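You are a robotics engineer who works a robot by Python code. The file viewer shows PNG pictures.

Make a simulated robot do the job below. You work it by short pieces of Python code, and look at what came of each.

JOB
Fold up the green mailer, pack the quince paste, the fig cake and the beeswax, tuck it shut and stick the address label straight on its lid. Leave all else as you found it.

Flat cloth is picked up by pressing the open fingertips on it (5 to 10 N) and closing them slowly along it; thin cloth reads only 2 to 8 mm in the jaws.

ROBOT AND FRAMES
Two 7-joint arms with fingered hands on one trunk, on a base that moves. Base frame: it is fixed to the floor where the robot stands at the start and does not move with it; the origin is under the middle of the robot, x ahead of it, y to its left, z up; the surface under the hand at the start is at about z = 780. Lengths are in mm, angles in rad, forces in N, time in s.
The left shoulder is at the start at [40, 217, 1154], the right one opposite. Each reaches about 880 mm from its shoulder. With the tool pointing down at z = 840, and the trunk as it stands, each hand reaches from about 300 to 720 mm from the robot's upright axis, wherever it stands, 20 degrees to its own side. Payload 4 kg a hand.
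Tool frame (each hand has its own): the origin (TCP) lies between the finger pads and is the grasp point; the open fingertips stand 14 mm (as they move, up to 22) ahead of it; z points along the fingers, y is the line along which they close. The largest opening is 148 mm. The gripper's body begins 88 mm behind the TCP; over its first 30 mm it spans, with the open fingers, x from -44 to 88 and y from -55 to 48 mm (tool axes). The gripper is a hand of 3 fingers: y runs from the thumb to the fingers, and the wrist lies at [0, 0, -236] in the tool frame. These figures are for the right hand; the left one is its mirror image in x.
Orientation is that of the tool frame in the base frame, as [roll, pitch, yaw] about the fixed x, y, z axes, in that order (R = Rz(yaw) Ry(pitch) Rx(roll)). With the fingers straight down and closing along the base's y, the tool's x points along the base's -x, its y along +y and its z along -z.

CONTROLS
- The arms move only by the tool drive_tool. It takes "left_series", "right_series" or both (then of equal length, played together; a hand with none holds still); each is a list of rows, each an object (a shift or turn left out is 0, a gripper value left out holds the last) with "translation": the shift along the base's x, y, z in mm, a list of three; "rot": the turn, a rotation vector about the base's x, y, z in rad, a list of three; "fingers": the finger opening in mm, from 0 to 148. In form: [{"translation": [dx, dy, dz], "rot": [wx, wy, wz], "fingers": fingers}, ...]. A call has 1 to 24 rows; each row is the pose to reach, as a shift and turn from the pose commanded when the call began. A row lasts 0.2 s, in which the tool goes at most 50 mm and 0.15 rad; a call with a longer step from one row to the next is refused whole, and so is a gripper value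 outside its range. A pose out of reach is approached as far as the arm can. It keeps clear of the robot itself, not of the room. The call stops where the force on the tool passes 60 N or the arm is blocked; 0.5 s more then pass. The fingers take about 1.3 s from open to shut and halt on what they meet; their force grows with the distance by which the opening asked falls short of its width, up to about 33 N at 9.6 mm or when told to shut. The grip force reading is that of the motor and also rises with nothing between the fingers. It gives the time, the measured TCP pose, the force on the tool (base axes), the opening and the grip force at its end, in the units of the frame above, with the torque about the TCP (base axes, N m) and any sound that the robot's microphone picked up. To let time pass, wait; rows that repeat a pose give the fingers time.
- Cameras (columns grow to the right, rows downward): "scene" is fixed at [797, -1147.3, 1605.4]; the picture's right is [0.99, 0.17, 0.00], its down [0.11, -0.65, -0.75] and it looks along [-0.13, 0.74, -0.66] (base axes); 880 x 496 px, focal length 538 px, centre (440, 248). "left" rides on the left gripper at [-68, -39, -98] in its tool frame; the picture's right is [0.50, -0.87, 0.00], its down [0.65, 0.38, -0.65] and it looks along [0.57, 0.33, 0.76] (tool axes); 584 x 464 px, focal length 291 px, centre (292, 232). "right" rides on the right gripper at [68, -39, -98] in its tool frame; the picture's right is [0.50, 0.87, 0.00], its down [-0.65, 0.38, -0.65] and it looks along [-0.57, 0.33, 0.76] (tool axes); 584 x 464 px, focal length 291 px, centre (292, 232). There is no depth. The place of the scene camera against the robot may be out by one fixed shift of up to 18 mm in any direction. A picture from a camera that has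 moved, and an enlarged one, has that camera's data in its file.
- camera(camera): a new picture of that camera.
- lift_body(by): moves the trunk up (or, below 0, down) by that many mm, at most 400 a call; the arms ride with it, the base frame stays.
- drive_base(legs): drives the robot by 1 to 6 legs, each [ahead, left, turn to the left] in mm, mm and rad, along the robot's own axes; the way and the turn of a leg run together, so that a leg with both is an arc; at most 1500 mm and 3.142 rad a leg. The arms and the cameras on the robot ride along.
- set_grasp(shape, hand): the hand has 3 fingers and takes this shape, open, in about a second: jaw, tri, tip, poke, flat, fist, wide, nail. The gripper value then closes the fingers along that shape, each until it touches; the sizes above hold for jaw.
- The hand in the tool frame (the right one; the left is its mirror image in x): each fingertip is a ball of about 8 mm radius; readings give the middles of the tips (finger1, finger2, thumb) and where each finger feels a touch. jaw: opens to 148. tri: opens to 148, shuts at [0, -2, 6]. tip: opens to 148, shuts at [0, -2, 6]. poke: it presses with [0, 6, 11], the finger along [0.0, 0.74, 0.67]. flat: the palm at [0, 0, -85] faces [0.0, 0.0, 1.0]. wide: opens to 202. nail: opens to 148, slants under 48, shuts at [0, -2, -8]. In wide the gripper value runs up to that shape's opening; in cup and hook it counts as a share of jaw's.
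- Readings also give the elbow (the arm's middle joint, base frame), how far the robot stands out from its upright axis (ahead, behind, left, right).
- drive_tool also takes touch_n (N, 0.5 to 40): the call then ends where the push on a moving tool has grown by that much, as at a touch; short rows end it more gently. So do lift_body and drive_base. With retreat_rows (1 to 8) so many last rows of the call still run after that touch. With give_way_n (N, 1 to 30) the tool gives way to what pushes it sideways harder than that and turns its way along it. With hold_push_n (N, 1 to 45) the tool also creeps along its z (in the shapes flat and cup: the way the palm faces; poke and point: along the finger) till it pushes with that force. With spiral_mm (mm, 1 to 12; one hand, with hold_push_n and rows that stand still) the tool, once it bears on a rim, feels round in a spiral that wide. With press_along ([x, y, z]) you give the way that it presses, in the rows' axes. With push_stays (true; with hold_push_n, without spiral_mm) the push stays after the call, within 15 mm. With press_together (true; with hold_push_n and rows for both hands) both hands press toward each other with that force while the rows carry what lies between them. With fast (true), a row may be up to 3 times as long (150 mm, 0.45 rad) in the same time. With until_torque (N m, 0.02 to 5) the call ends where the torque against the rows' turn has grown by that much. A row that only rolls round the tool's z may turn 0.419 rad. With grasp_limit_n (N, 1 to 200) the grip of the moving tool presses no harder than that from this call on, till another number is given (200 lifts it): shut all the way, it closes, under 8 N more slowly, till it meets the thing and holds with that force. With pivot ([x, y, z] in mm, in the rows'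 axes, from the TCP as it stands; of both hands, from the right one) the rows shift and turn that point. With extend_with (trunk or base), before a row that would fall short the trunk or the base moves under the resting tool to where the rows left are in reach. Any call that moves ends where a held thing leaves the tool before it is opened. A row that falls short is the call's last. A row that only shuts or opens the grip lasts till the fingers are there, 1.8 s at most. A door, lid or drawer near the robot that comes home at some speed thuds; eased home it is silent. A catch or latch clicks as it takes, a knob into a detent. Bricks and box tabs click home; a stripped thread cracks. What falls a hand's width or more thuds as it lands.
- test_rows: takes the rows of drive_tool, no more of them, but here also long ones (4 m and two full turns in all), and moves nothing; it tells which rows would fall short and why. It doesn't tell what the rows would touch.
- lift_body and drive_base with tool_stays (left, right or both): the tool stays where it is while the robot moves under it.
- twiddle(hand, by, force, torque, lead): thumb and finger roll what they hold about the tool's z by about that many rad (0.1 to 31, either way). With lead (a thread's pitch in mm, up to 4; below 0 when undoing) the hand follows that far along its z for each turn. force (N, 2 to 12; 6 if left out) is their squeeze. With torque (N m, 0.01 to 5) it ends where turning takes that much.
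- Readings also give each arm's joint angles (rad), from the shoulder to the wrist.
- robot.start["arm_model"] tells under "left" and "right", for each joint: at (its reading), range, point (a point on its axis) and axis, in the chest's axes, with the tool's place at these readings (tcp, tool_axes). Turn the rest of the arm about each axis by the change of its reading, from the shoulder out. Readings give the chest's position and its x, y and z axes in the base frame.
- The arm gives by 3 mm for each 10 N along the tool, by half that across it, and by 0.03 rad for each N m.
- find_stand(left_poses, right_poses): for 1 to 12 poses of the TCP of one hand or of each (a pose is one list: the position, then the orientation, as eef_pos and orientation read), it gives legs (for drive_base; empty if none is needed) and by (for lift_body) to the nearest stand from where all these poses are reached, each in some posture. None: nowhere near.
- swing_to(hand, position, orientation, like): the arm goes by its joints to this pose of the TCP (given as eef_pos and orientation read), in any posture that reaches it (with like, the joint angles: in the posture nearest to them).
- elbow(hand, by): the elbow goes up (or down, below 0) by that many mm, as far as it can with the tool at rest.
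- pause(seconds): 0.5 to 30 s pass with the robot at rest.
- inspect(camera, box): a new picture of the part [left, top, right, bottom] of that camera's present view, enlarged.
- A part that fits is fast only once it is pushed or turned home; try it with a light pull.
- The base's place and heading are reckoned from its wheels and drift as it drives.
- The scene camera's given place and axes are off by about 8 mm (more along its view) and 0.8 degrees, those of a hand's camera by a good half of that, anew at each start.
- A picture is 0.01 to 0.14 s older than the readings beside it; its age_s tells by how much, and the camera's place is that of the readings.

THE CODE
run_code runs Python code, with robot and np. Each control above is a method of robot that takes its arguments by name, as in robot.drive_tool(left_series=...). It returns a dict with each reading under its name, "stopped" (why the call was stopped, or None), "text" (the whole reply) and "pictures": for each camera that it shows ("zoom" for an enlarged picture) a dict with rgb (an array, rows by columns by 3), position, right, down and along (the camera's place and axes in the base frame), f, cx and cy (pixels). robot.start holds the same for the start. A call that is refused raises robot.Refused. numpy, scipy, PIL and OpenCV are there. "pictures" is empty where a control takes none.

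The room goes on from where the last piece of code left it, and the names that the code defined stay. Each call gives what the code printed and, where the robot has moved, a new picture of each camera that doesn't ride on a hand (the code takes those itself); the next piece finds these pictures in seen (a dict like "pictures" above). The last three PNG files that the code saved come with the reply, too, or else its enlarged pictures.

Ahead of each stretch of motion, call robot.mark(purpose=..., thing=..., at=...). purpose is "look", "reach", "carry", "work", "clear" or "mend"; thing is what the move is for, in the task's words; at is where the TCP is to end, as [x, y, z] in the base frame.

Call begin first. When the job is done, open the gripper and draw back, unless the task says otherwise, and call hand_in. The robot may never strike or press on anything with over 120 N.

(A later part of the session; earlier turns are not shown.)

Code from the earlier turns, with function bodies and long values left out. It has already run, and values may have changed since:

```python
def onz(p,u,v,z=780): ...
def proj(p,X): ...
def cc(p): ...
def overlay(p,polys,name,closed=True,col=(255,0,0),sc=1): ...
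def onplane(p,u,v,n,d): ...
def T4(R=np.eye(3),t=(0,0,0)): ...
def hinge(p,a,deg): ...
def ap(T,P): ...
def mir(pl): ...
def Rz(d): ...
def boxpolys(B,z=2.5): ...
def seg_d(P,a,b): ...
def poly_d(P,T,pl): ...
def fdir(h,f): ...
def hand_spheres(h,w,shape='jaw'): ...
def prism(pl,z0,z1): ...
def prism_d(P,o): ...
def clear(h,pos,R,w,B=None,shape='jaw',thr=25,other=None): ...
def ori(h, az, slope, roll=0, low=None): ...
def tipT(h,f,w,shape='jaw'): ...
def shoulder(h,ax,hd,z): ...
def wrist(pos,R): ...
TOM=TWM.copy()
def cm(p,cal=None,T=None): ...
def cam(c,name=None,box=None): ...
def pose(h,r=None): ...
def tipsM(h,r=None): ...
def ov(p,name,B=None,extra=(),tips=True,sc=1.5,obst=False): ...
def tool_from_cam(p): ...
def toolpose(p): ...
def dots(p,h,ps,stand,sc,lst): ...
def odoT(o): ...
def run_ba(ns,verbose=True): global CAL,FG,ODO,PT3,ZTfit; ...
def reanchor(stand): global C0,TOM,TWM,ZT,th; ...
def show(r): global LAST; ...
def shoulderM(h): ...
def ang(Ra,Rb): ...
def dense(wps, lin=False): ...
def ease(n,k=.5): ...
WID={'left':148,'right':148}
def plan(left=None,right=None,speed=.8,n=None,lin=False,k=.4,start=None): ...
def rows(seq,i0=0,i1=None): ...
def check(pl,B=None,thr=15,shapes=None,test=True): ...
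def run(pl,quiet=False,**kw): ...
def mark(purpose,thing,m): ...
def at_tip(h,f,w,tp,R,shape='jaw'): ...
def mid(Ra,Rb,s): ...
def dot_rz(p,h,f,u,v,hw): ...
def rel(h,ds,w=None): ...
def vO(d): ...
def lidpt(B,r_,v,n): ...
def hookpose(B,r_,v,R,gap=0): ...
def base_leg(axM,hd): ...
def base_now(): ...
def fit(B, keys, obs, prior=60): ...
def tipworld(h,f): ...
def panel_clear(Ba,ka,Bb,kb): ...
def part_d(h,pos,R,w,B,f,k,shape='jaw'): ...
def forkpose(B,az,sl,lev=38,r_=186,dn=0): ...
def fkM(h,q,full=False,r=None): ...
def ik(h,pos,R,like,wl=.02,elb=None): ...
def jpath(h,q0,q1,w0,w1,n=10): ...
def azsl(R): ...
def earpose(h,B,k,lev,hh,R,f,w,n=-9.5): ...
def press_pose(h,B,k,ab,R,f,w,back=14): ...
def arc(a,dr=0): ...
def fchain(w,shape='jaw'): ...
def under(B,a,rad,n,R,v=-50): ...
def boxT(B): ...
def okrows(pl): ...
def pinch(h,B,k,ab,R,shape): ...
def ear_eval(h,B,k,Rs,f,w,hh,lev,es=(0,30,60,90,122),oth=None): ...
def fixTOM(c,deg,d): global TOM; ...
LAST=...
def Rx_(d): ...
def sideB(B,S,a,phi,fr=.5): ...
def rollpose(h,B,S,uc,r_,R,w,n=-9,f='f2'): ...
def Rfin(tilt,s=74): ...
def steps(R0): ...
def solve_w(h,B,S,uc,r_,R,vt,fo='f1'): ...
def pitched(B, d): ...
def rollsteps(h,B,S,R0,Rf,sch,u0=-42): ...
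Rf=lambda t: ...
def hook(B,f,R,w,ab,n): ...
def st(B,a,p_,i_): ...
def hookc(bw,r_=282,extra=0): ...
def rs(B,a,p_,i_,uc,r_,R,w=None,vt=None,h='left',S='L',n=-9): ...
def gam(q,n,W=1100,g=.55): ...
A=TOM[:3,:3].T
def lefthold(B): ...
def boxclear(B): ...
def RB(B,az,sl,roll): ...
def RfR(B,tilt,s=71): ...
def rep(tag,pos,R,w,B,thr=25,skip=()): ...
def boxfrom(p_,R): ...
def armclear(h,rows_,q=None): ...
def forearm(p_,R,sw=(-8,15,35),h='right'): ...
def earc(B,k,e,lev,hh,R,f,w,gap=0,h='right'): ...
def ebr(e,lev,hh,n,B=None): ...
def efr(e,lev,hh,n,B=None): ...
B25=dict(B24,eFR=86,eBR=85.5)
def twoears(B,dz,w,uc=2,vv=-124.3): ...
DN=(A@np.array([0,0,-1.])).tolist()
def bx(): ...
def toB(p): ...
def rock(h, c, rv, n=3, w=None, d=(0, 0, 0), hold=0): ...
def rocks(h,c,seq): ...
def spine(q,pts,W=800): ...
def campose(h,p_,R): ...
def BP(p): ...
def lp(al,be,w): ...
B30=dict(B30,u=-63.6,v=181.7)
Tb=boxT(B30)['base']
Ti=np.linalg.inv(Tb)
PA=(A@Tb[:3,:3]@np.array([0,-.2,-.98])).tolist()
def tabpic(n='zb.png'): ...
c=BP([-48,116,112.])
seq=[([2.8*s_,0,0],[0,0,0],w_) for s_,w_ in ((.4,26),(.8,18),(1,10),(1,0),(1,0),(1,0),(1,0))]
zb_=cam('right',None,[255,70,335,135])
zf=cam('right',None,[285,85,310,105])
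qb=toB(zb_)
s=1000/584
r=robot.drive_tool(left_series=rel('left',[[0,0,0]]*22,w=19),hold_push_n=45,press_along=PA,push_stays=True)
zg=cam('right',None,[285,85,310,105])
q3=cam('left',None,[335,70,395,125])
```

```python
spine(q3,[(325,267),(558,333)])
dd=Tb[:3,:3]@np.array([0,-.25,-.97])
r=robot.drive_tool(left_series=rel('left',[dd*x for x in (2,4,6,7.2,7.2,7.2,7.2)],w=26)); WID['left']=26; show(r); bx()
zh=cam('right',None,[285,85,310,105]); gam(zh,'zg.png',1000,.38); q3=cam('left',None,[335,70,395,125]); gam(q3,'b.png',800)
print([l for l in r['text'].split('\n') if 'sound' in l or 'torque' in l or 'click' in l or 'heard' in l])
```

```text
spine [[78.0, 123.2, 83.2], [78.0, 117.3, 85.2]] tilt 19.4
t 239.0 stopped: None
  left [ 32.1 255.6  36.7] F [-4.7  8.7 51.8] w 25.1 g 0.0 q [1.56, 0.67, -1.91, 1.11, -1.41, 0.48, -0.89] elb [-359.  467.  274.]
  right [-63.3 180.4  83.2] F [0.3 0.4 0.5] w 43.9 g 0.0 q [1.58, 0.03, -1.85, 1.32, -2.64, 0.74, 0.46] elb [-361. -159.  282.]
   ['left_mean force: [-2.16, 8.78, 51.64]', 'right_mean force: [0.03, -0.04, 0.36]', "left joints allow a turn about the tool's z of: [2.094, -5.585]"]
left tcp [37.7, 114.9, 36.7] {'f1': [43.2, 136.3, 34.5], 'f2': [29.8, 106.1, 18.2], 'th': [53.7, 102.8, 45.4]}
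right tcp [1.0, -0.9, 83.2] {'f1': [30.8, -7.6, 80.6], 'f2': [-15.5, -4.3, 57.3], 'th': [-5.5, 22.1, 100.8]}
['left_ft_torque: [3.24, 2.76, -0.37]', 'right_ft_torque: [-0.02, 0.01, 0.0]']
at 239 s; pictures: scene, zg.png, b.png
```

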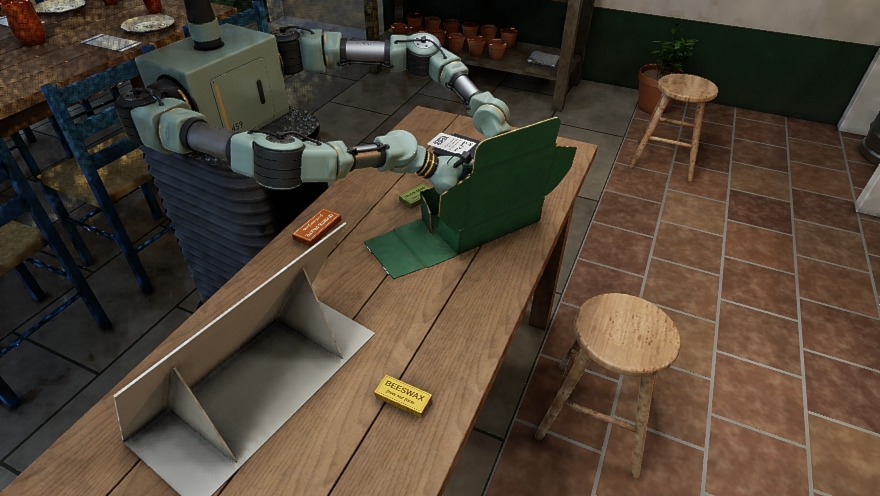

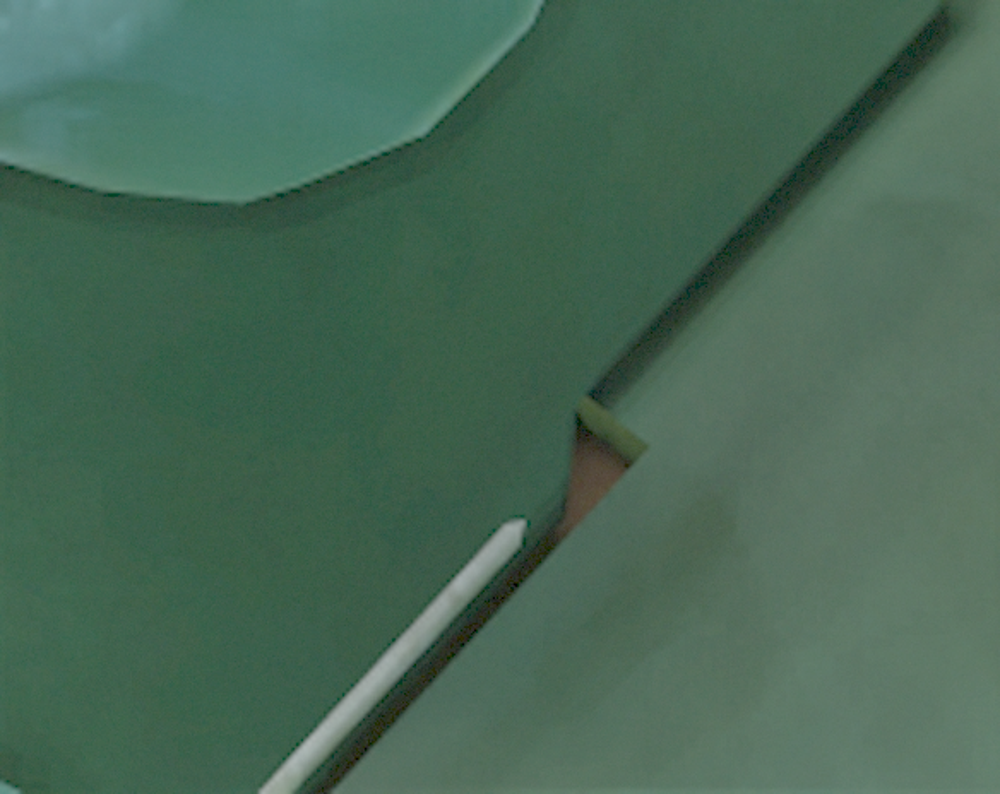

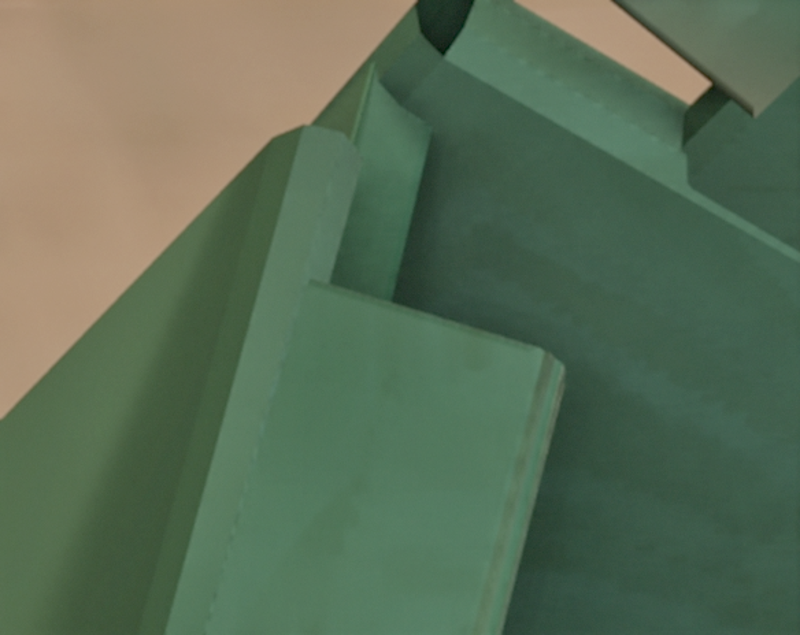

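```python
spine(q3,[(308,281),(542,347)])
ps=cam('scene',None,[350,120,590,290]); pl=cam('left')
B31=dict(B30,fw=84.7,bw=84.4,eFR=69,eBR=89,pL=71,iL=109,sL=90)
ov(ps,'so.png',B31,sc=1.4)
T=boxT(B31)
def earpt(B,k,l):
    sg=-1 if k[1]=='F' else 1; a=np.interp(l,[0,53,77],[158,154.5,141.5]); return ap(boxT(B)[k],[sg*a,-(121+l),1.4])
def onears(B,lf,lb,dz,sl=52,out=1.5):
    a=earpt(B,'eFR',lf)+Tb[:3,:3]@[0,-out,0]; b=earpt(B,'eBR',lb)+Tb[:3,:3]@[0,-out,0]; d=Ti[:3,:3]@(b-a)
    w=np.hypot(d[0],d[1])/.866-16; R=RB(B,90+np.degrees(np.arctan2(d[1],d[0])),sl,-60)
    m2=(tipT('right','f1',w)+tipT('right','th',w))/2; m=(a+b)/2; m[2]=79+9+dz
    return m-R@m2,R,w
hv=onears(B31,46,46,12); print(ap(Ti,hv[0]),hv[2])
oL=('left',*pose('left'),25,'jaw'); p_,R=pose('right')
PL=plan(right=[(BP((0,-45,112)),mid(R,hv[1],.15),50),(BP((0,-112,130)),mid(R,hv[1],.62),66),hv])
check(PL,B31,thr=14); print([forearm(a,b) for a,b,_ in PL['right']])
```

```text
spine [[78.0, 122.5, 81.6], [78.0, 116.6, 83.6]] tilt 18.6
[   2.9 -155.2   88.6] 88.76525738208453
rows 9
right reach max 552 [((11, 9), ('f1tip', 'eBR')), ((12, 9), ('thtip', 'eFR'))]
every row is in reach
[117, 113, 113, 113, 114, 115, 114, 103, 94, 87]
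at 239 s; pictures: scene, so.png
```

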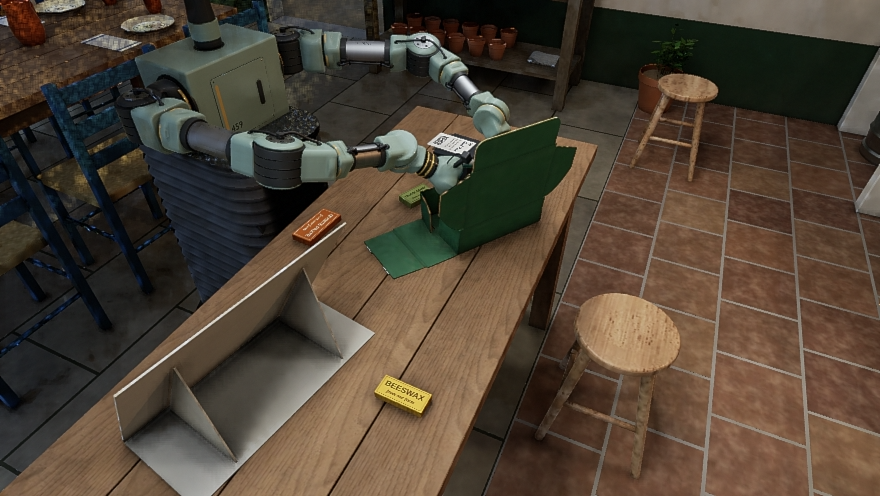

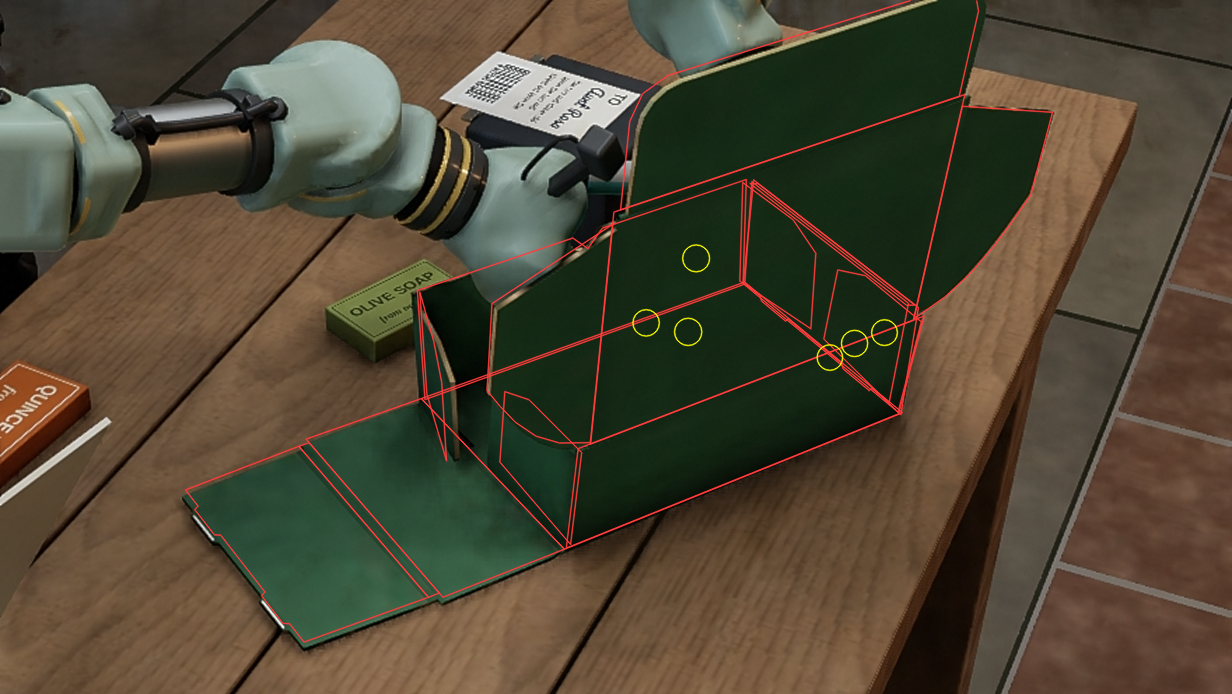

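```python
d_=Tb[:3,:3]@[0,-2,0]; B31=dict(B31,eFR=78,u=B31['u']+d_[0],v=B31['v']+d_[1]); Tb=boxT(B31)['base']; Ti=np.linalg.inv(Tb); B26=B31
hv=onears(B31,46,46,10); p_,R=pose('right')
PL=plan(right=[(BP((0,-45,112)),mid(R,hv[1],.15),50),(BP((0,-110,130)),mid(R,hv[1],.62),66),hv])
check(PL,B31,thr=9,test=False)
mark('reach','green mailer: right ears, to hold the walls upright',hv[0])
r=run(PL); bx()
pr=cam('right'); ov(pr,'ro.png',B31,sc=1.8); z=cam('right',None,[130,110,450,270]); ov(z,'zo.png',B31,sc=1.9)
```

```text
rows 9
right reach max 552 []
t 242.2 stopped: None
  left [ 32.2 255.3  36.7] F [-4.   9.4 50.4] w 25.1 g 0.1 q [1.55, 0.67, -1.9, 1.1, -1.41, 0.47, -0.89] elb [-359.  467.  274.]
  right [-145.    54.5   85.4] F [-0.4  0.7 -0.3] w 84.2 g 0.1 q [1.79, 0.33, -2.01, 1.48, -1.34, 0.68, -1.44] elb [-391. -269.  353.]
   ["right joints allow a turn about the tool's z of: [5.236, -1.571]"]
left tcp [37.9, 116.7, 36.7] {'f1': [43.4, 138.1, 34.5], 'f2': [30.0, 107.9, 18.2], 'th': [54.0, 104.6, 45.4]}
right tcp [4.1, -148.9, 85.4] {'f1': [45.1, -121.7, 96.0], 'f2': [8.1, -185.1, 50.0], 'th': [-41.1, -130.1, 96.2]}
at 242 s; pictures: scene, ro.png, zo.png
```

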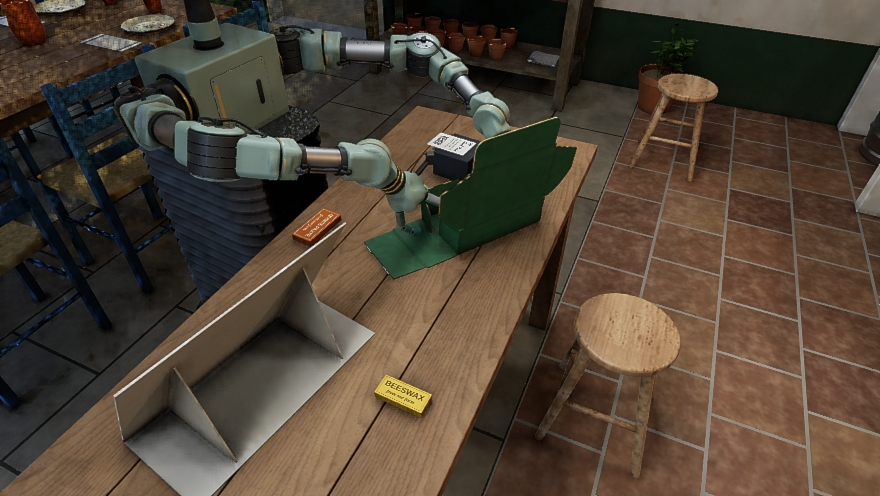

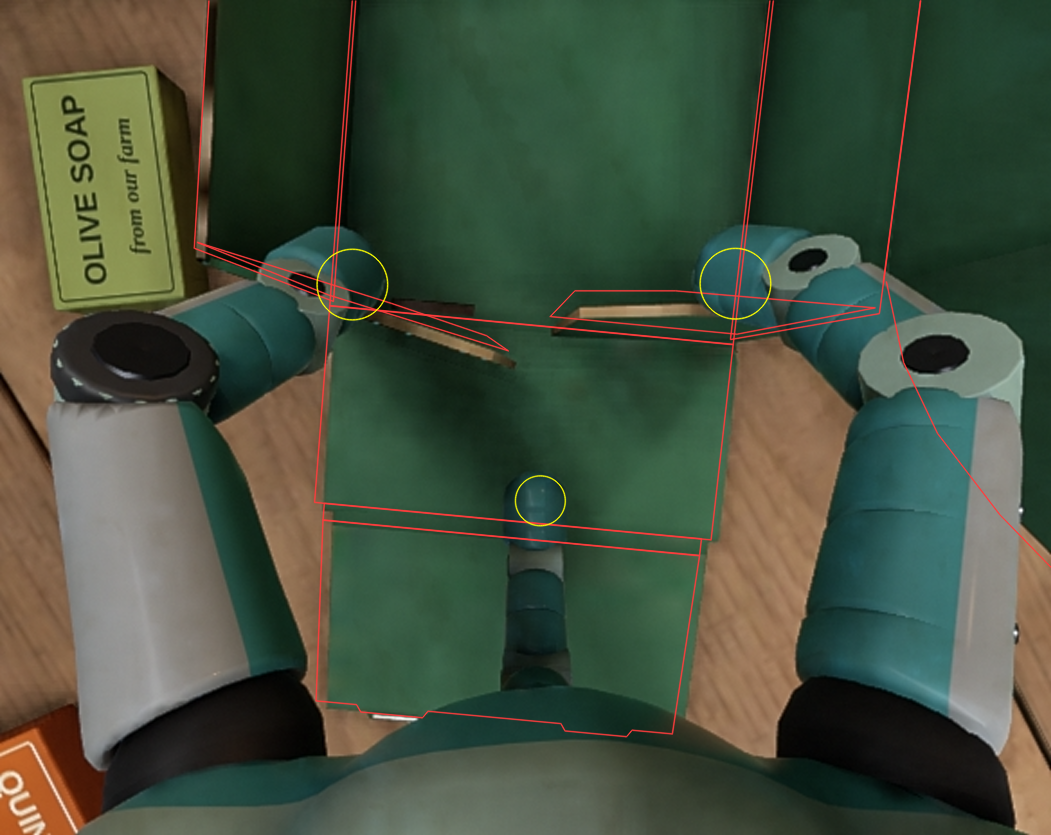

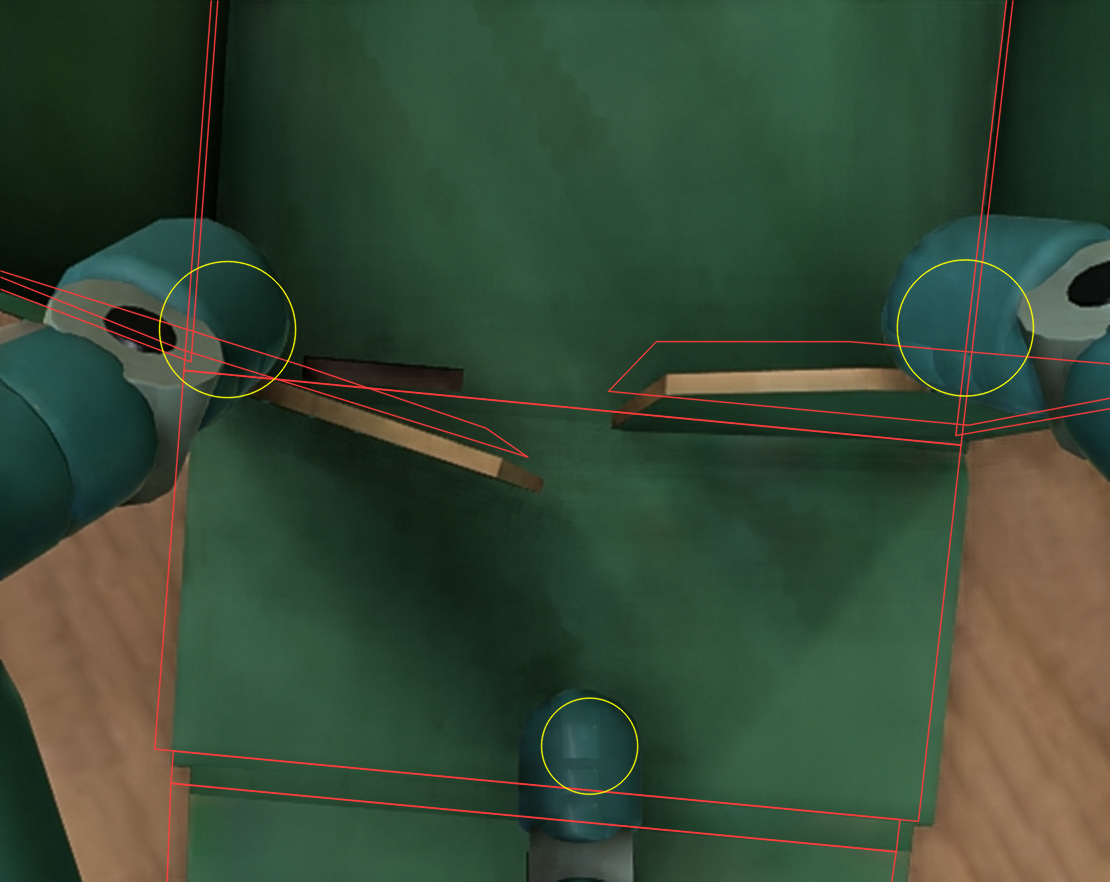

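```python
B32=fit(B31,['u','v','yaw','eFR','eBR'],[(z,1.9,'eFR',(-141.5,-198,1.4),(501,467)),(z,1.9,'eFR',(-86,-197,1.4),(542,486)),(z,1.9,'eBR',(141.5,-198,1.4),(666,384)),(z,1.9,'sR',(-82,-204.5,2.7),(173,766)),(z,1.9,'sR',(82,-204.5,2.7),(934,826)),(pr,1.8,'fw',(-160,-122,1.4),(199,259)),(z,1.9,'base',(-26.8,-116.6,2.8),(463,369))])
Tb=boxT(B32)['base']; Ti=np.linalg.inv(Tb); B26=B32; bx()
tg=onears(B32,46,46,0,out=1.2); print(ap(Ti,tg[0]),tg[2],[ap(Ti,earpt(B32,k,46)).round(1) for k in ('eFR','eBR')])
PL=plan(right=[(tg[0]+[0,0,4],tg[1],tg[2]),(tg[0]+[0,0,1],tg[1],tg[2])],n=3)
mark('work','green mailer: press both right ears down',tg[0]-[0,0,5])
r=run(PL,quiet=True); bx()
z=cam('right',None,[130,110,450,270]); ov(z,'zo.png',B32,sc=1.9)
```

```text
{'u': -64.6, 'v': 177.7, 'yaw': -33.4, 'eFR': 76.2, 'eBR': 86.7} res [-1.2 -0.2 -2.7 -0.8  3.9  0.1 -0.6 -1.   1.4  0.2  0.9  0.8 -0.8  1.2]
left tcp [38.1, 118.0, 36.7] {'f1': [43.8, 139.4, 34.5], 'f2': [30.1, 109.4, 18.2], 'th': [54.0, 105.7, 45.4]}
right tcp [0.8, -147.1, 85.4] {'f1': [42.2, -120.4, 96.0], 'f2': [4.3, -183.3, 50.0], 'th': [-44.2, -127.7, 96.2]}
[   1.8 -152.7   77.1] 85.73264836319312 [array([ -44.3, -132.1,   78.3]), array([  43.4, -123.8,   78.6])]
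left tcp [38.1, 118.0, 36.7] {'f1': [43.9, 139.3, 34.4], 'f2': [30.1, 109.3, 18.2], 'th': [54.0, 105.7, 45.4]}
right tcp [2.0, -152.5, 77.5] {'f1': [43.0, -125.4, 88.3], 'f2': [5.9, -188.5, 42.0], 'th': [-43.3, -133.5, 88.2]}
at 243 s; pictures: scene, zo.png
```

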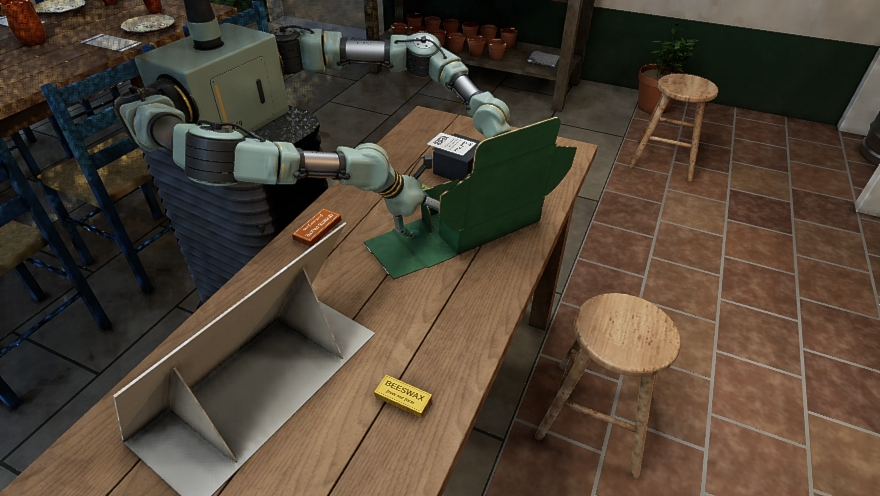

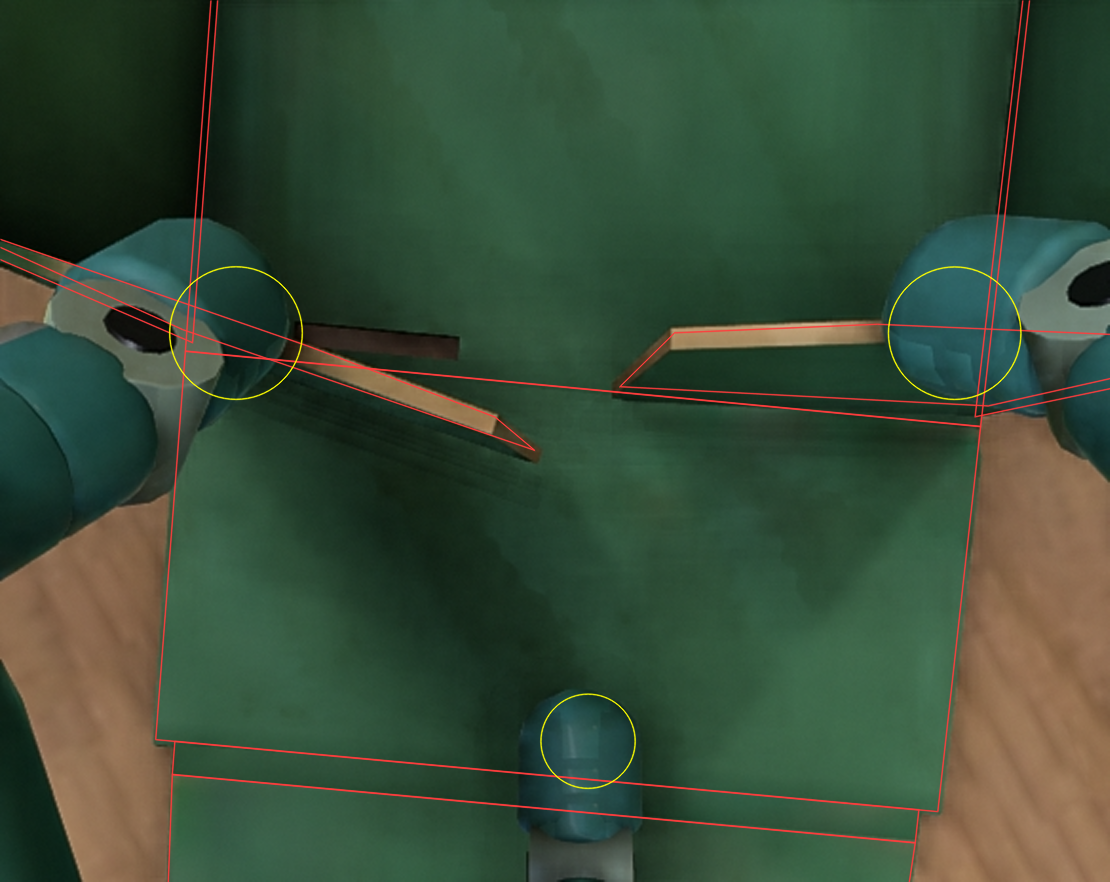

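```python
q0=cam('left',None,[335,70,395,125])
d_=Tb[:3,:3]@[0,1.6,0]
rw=[dict(translation=(A@(d_*s_)).tolist(),fingers=w_) for s_,w_ in ((.2,84),(.5,81),(.8,78),(1,76),(1,76),(1,76),(1,76))]
r=robot.drive_tool(right_series=rw,hold_push_n=10,press_along=DN,push_stays=True); WID['right']=76; show(r); bx()
z=cam('right',None,[130,110,450,270]); ov(z,'zo.png',B32,sc=1.9)
q3=cam('left',None,[335,70,395,125]); gam(q0,'a.png',800); gam(q3,'b.png',800)
print([l for l in r['text'].split('\n') if 'sound' in l or 'torque' in l or 'click' in l or 'heard' in l])
```

```text
t 246.0 stopped: None
  left [ 31.9 255.3  36.5] F [-1.8  9.9 50.2] w 25.1 g 0.1 q [1.54, 0.67, -1.89, 1.1, -1.4, 0.47, -0.92] elb [-360.  467.  268.]
  right [-143.8   50.3   71.4] F [ 2.1 -2.2  9.7] w 77.3 g 0.0 q [1.76, 0.35, -2.0, 1.47, -1.34, 0.66, -1.48] elb [-389. -272.  341.]
   ['left_mean force: [0.51, 11.02, 49.41]', 'right_mean force: [1.25, -2.82, 9.8]', 'right_still pressing with: 10', 'right_touch: [[36.8, 26.0, 9.9], -, [-3.8, -45.3, 9.9]]', "right joints allow a turn about the tool's z of: [5.236, -1.571]"]
left tcp [37.8, 117.9, 36.5] {'f1': [43.8, 139.2, 34.3], 'f2': [29.9, 109.3, 17.9], 'th': [53.5, 105.4, 45.3]}
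right tcp [4.1, -150.0, 71.4] {'f1': [42.0, -123.8, 81.5], 'f2': [7.4, -182.2, 37.5], 'th': [-37.8, -132.2, 81.5]}
['left_ft_torque: [3.1, 2.69, -0.59]', 'right_ft_torque: [0.3, 0.0, -0.03]']
at 246 s; pictures: scene, zo.png, a.png, b.png
```

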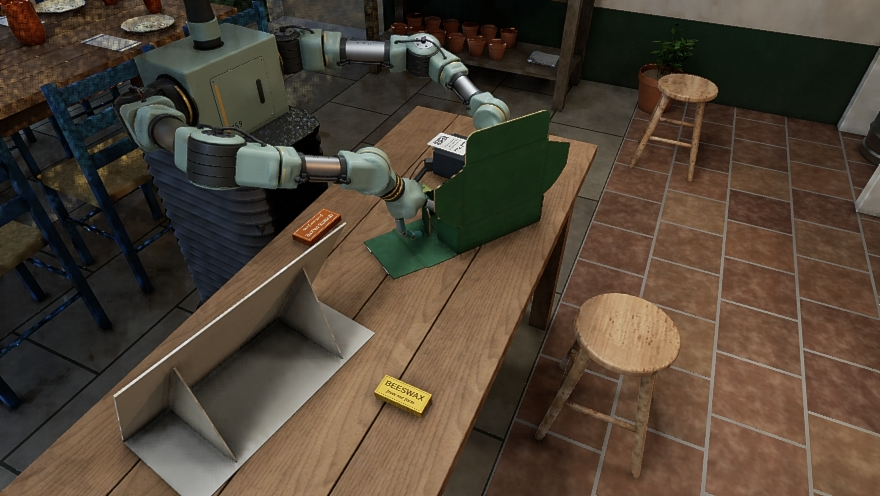

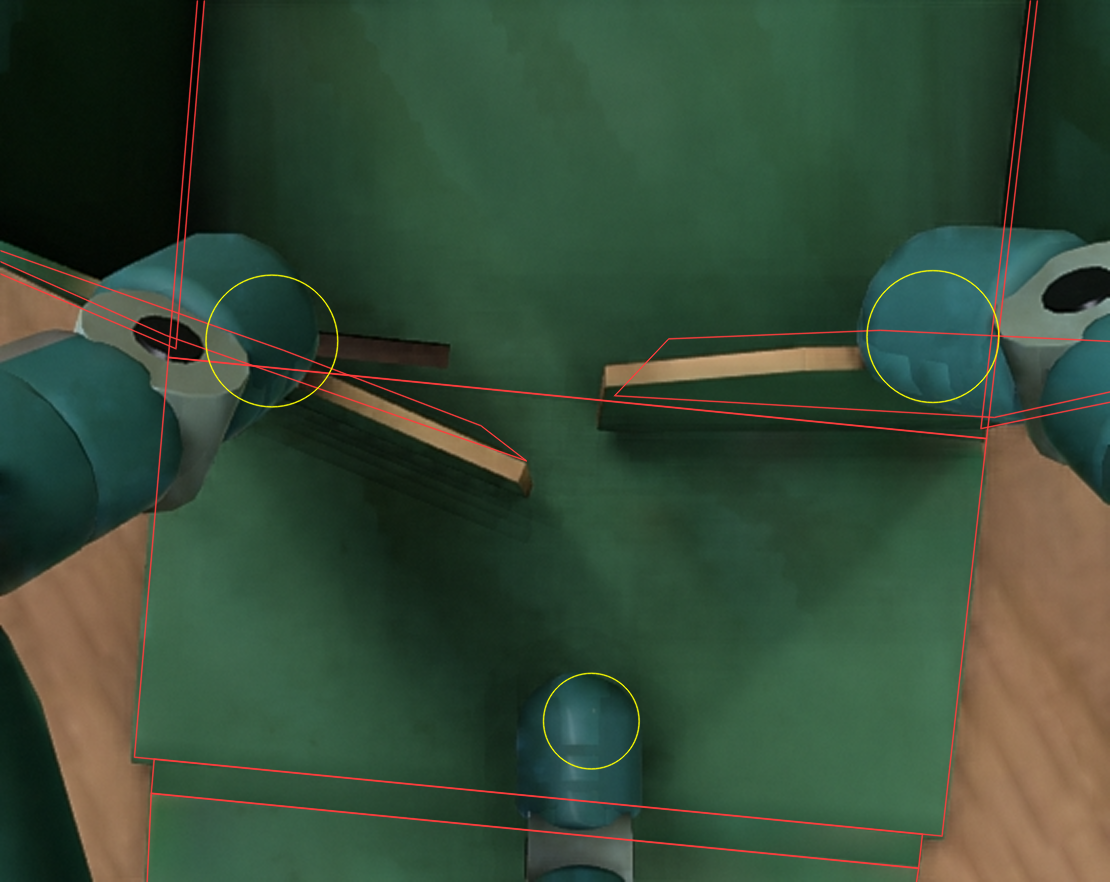

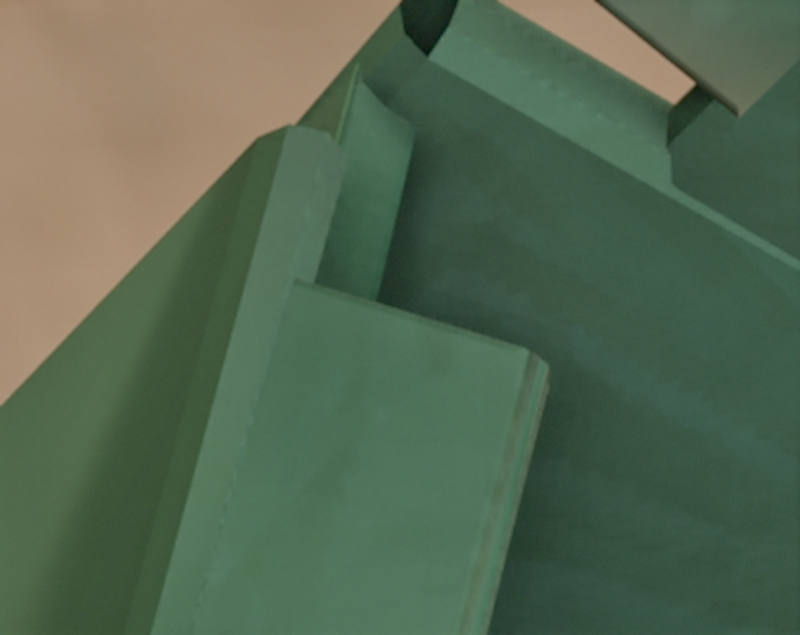

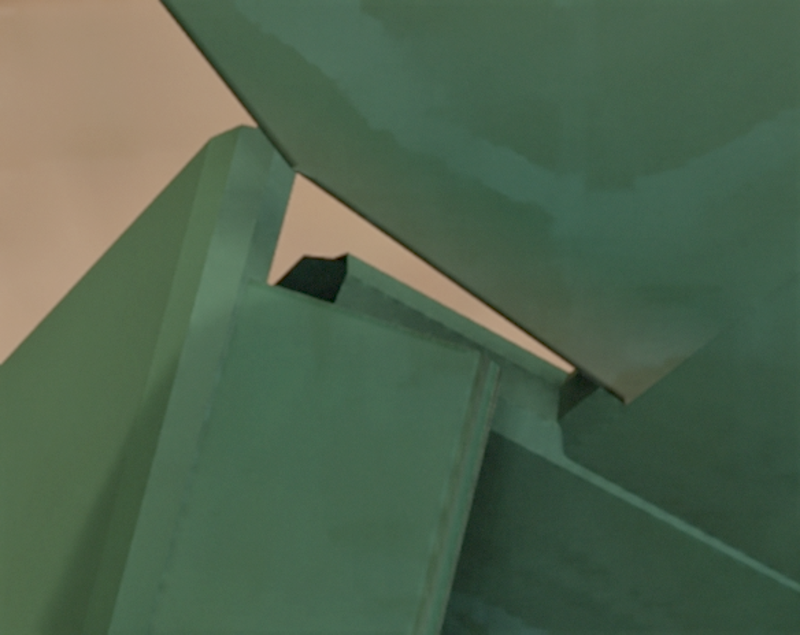

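```python
spine(q3,[(245,282),(478,352)])
Rbb=Ti[:3,:3]@TOM[:3,:3]
def contact(F,Tq,p_,zc=83.5):
    F=Rbb@np.array(F); Tq=Rbb@np.array(Tq)*1000; q=ap(Ti,p_); dz=zc-q[2]
    dv=(Tq[0]+dz*F[1])/F[2]; du=(dz*F[0]-Tq[1])/F[2]
    return (q+[du,dv,dz]).round(1),F.round(1),'tz pred',round(du*F[1]-dv*F[0]),round(Tq[2])
p_,R=pose('left'); print((Ti[:3,:3]@R).round(3))
print(contact(LAST['left_mean force'],LAST['left_ft_torque'],p_)); print(contact(LAST['left_wrist_force'],LAST['left_ft_torque'],p_))
pl=cam('left'); gam(pl,'lg.png')
zq=cam('left',None,[200,300,400,464]); gam(zq,'zq.png',900)
```

```text
spine [[78.0, 125.2, 82.7], [78.0, 119.1, 84.4]] tilt 15.4
[[-0.4 -0.5  0.8]
 [-0.8  0.6 -0. ]
 [-0.4 -0.6 -0.7]]
(array([-52.8, 125.8,  83.5]), array([-7.9,  7.7, 49.4]), 'tz pred', -632, -590)
(array([-50.5, 125.3,  83.5]), array([-7. ,  7.2, 50.2]), 'tz pred', -585, -590)
at 246 s; pictures: lg.png, zq.png
```

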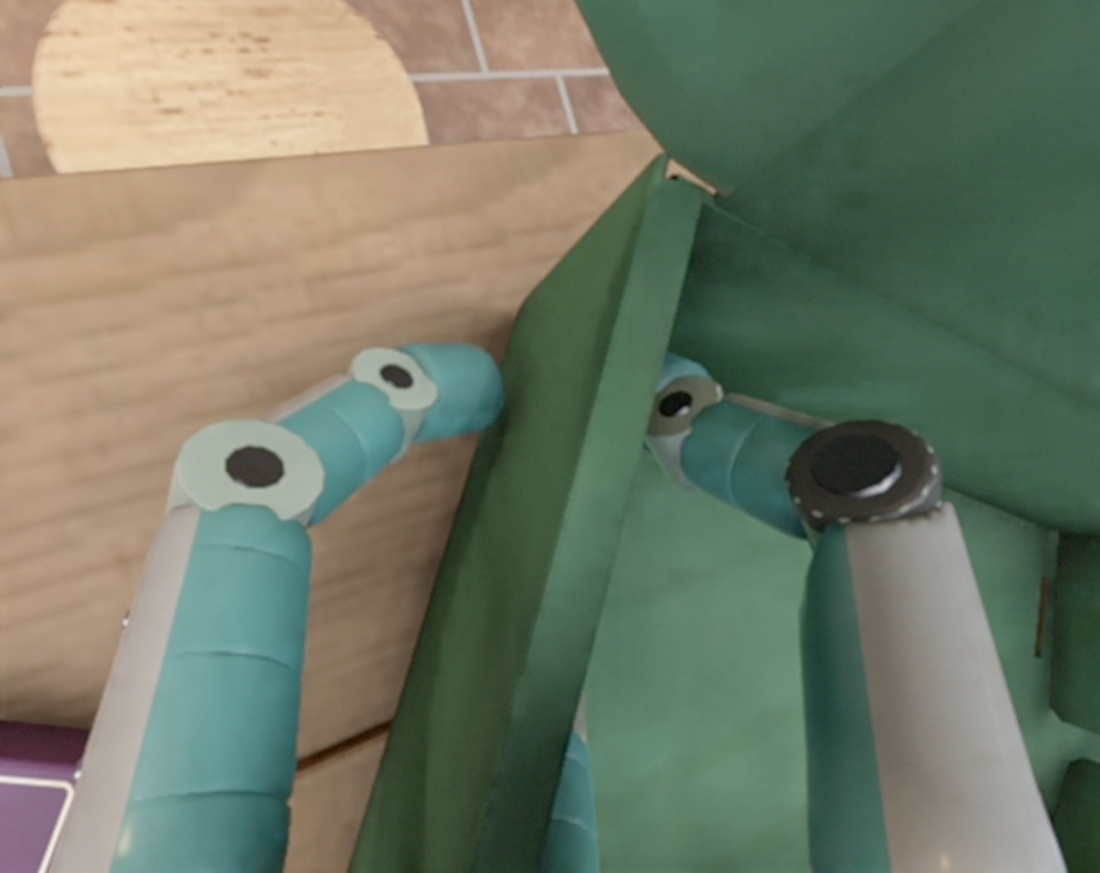

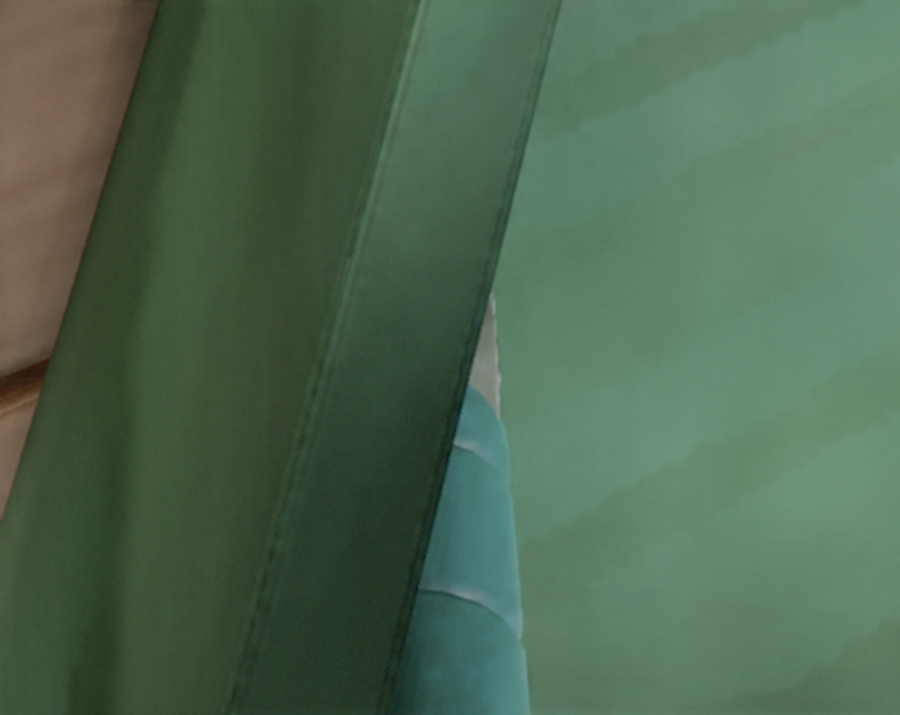

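```python
qb=toB(pl); s=1100/584
for nm,uvs,zz in (('inner',[(703,200),(628,530),(551,873)],84.2),('outer',[(652,180),(568,530),(487,873)],82.7)):
    P=np.array([onz(qb,u/s,v/s,zz) for u,v in uvs]); k_=np.polyfit(P[:,0],P[:,1],1); print(nm,P.round(1).tolist(),'v at -52:',np.polyval(k_,-52).round(1))
Tb0=boxT(B25)['base']
def contact2(F,Tq,pM,Tb_,zc=83.5):
    Ti_=np.linalg.inv(Tb_); Rq=Ti_[:3,:3]@TOM[:3,:3]; F=Rq@np.array(F); Tq=Rq@np.array(Tq)*1000; q=ap(Ti_,pM); dz=zc-q[2]
    dv=(Tq[0]+dz*F[1])/F[2]; du=(dz*F[0]-Tq[1])/F[2]
    # v from the z torque as a second estimate of the side force
    return (q+[du,dv,dz]).round(1),F.round(1),'tz pred',round(du*F[1]-dv*F[0]),round(Tq[2])
Mi=TOM[:3,:3].T
print('208',contact2([.85,1.3,26.2],[1.55,1.23,-.16],[30.1,265.6,25.5],Tb0),'spine 123.6..118.2')
print('217',contact2([-2.42,3.12,44.5],[2.71,2.17,-.2],[31.7,266.2,25.6],Tb0),'spine 124.2..118.2')
Tb1=boxT(B30)['base']
print('230',contact2(Mi@[1.6,6.7,42.3],[2.8,2.36,-.61],[30.1,254,37.1],Tb1),'spine 122.9..116.9')
print('239',contact2([-2.16,8.78,51.64],[3.24,2.76,-.37],[32.1,255.6,36.7],Tb1),'spine 122.5..116.6')
```

```text
inner [[76.7, 118.1, 84.2], [23.3, 117.1, 84.2], [-20.9, 116.2, 84.2]] v at -52: 115.7
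outer [[76.8, 126.7, 82.7], [21.0, 125.3, 82.7], [-22.4, 124.1, 82.7]] v at -52: 123.3
208 (array([-47.1, 122. ,  83.5]), array([-0.4,  1.5, 26.2]), 'tz pred', -111, -160) spine 123.6..118.2
217 (array([-52.8, 120.1,  83.5]), array([-3.9,  0.2, 44.5]), 'tz pred', -5, -200) spine 124.2..118.2
230 (array([-52.3, 120.3,  83.5]), array([-2.4,  6.4, 42.3]), 'tz pred', -556, -610) spine 122.9..116.9
239 (array([-52.1, 118.9,  83.5]), array([-8.1,  4.1, 51.6]), 'tz pred', -334, -370) spine 122.5..116.6
at 246 s; pictures: none, as the robot has not moved
```

```python
mark('mend','green mailer: seat the palm on the inner edge of the left ridge',pose('left')[0]+[0,0,10])
r=robot.drive_tool(left_series=rel('left',[[0,0,0]]*7,w=22),hold_push_n=2,press_along=PA); WID['left']=22; show(r); bx()
p_,R=pose('left'); print((Ti[:3,:3]@R).round(3))
q3=cam('left',None,[300,40,420,150]); gam(q3,'b.png',800)
z=cam('right',None,[130,110,450,270]); ov(z,'zo.png',B32,sc=1.9)
```

```text
t 247.8 stopped: None
  left [ 34.9 254.4  42.4] F [-1.4 -2.4  6. ] w 22.9 g 0.0 q [1.54, 0.7, -1.88, 1.15, -1.42, 0.42, -0.85] elb [-364.  475.  272.]
  right [-142.9   51.5   72. ] F [ 0.6 -0.7  9.6] w 76.3 g 0.0 q [1.77, 0.35, -2.01, 1.49, -1.35, 0.65, -1.46] elb [-392. -276.  346.]
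   ['left_mean force: [-0.46, 2.89, 21.24]', 'right_mean force: [0.8, -1.66, 10.93]', 'right_still pressing with: 10', 'right_touch: [[36.0, 25.6, 8.6], -, [-3.4, -45.7, 11.6]]', "left joints allow a turn about the tool's z of: [2.094, -5.236]"]
left tcp [40.9, 118.8, 42.4] {'f1': [46.7, 138.0, 39.1], 'f2': [34.6, 108.9, 26.0], 'th': [54.7, 108.2, 51.3]}
right tcp [4.2, -148.4, 72.0] {'f1': [41.8, -123.0, 81.4], 'f2': [7.5, -180.7, 38.1], 'th': [-38.3, -130.8, 81.9]}
[[-0.4 -0.5  0.8]
 [-0.8  0.6 -0. ]
 [-0.4 -0.7 -0.6]]
at 248 s; pictures: scene, b.png, zo.png
```

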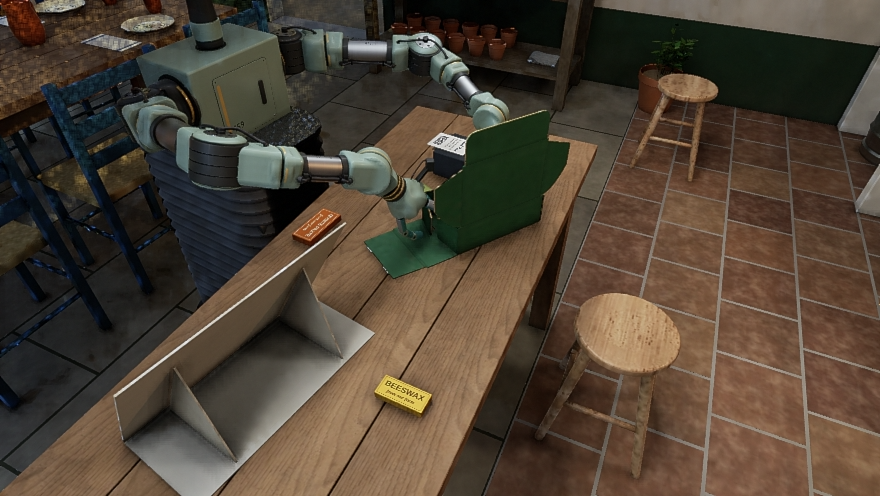

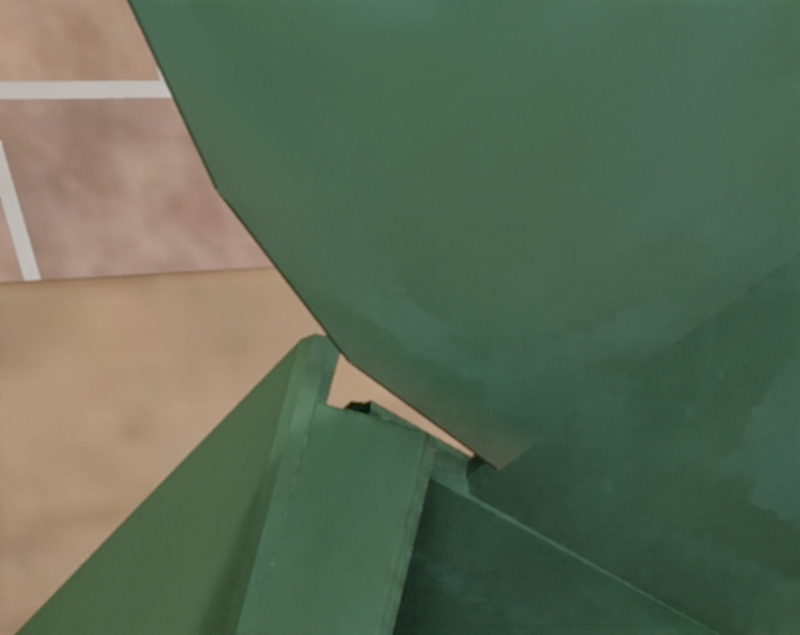

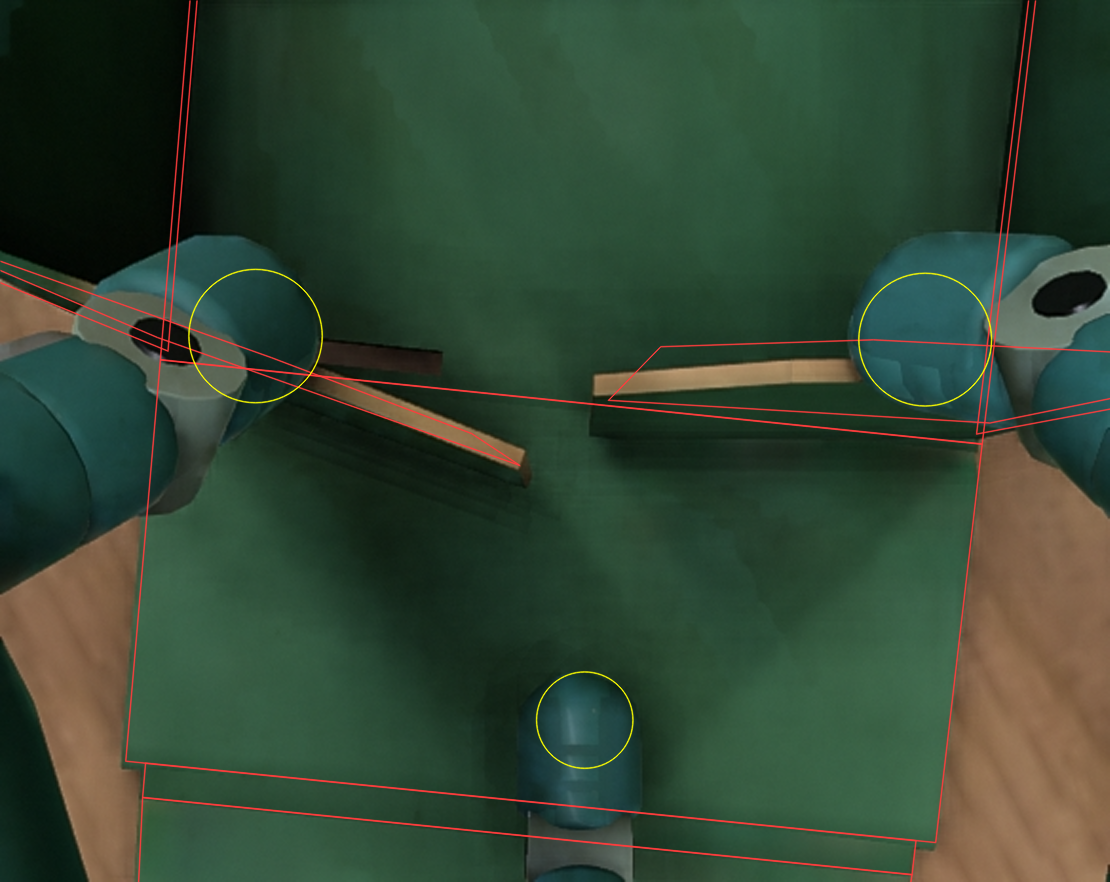

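```python
spine(q3,[(310,402),(426,433)])
p_,R=pose('left'); sh=Tb[:3,:3]@[0,-2,0]
PL=plan(left=[(p_+[0,0,7],Rz(2)@R,25),(p_+sh+[0,0,6],Rz(8)@R,25),(p_+sh+[0,0,2],Rz(9.5)@R,25)],n=4)
print(okrows(PL))
mark('work','green mailer: press the left tabs into their slots',p_-[0,0,10])
r=run(PL,quiet=True); bx(); print(r['left_wrist_force'])
PA=(A@Tb[:3,:3]@np.array([0,-.1,-.995])).tolist()
r=robot.drive_tool(left_series=rel('left',[[0,0,0]]*10),hold_push_n=42,press_along=PA,push_stays=True); show(r); bx()
print(contact(LAST['left_wrist_force'],LAST['left_ft_torque'],pose('left')[0]))
pl=cam('left'); gam(pl,'lg.png')
c_=proj(cm(pl),BP([78,121,83])); q3=cam('left',None,[c_[0]-35,c_[1]-30,c_[0]+35,c_[1]+30]); gam(q3,'b.png',800)
print([l for l in r['text'].split('\n') if 'sound' in l or 'torque' in l or 'click' in l or 'heard' in l])
```

```text
spine [[78.0, 127.1, 83.2], [78.0, 120.9, 85.4]] tilt 19.5
(True, 'every row is in reach')
left tcp [38.9, 115.6, 44.7] {'f1': [42.4, 136.7, 41.3], 'f2': [33.3, 104.9, 25.9], 'th': [55.9, 107.3, 55.4]}
right tcp [3.7, -148.1, 57.3] {'f1': [41.5, -122.6, 66.3], 'f2': [6.9, -180.8, 23.8], 'th': [-38.7, -130.2, 67.0]}
[2.0, 0.3, 5.9]
t 252.8 stopped: None
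  left [ 28.1 252.4  39.3] F [ 1.2  2.2 39.2] w 25.3 g 0.0 q [1.68, 0.64, -2.15, 1.27, -2.0, 0.35, -0.06] elb [-352.  459.  305.]
  right [-143.4   51.6   53.5] F [3.7 1.6 3.9] w 76.2 g 0.0 q [1.74, 0.34, -2.02, 1.46, -1.36, 0.64, -1.46] elb [-390. -271.  335.]
   ['left_mean force: [4.02, 1.34, 31.12]', 'left_still pressing with: 42', 'left_touch: [-, [13.6, 12.6, 6.9], -]', 'right_mean force: [2.98, 0.16, 3.94]', 'right_still pressing with: 10', 'right_touch: [-, [-34.2, 23.5, 8.5], [-6.9, -53.0, -17.8]]', "left joints allow a turn about the tool's z of: [4.189, -4.189]"]
left tcp [36.2, 113.4, 39.3] {'f1': [40.5, 134.5, 37.7], 'f2': [30.1, 103.7, 21.0], 'th': [53.4, 103.5, 48.3]}
right tcp [3.7, -148.7, 53.5] {'f1': [41.6, -123.5, 62.4], 'f2': [6.6, -181.5, 20.1], 'th': [-38.1, -130.5, 62.9]}
(array([-46.3,  99.6,  83.5]), array([-0.2,  2.5, 39.2]), 'tz pred', -207, -660)
['left_ft_torque: [1.99, 2.62, -0.66]', 'right_ft_torque: [0.19, 0.3, -0.19]']
at 253 s; pictures: scene, lg.png, b.png
```

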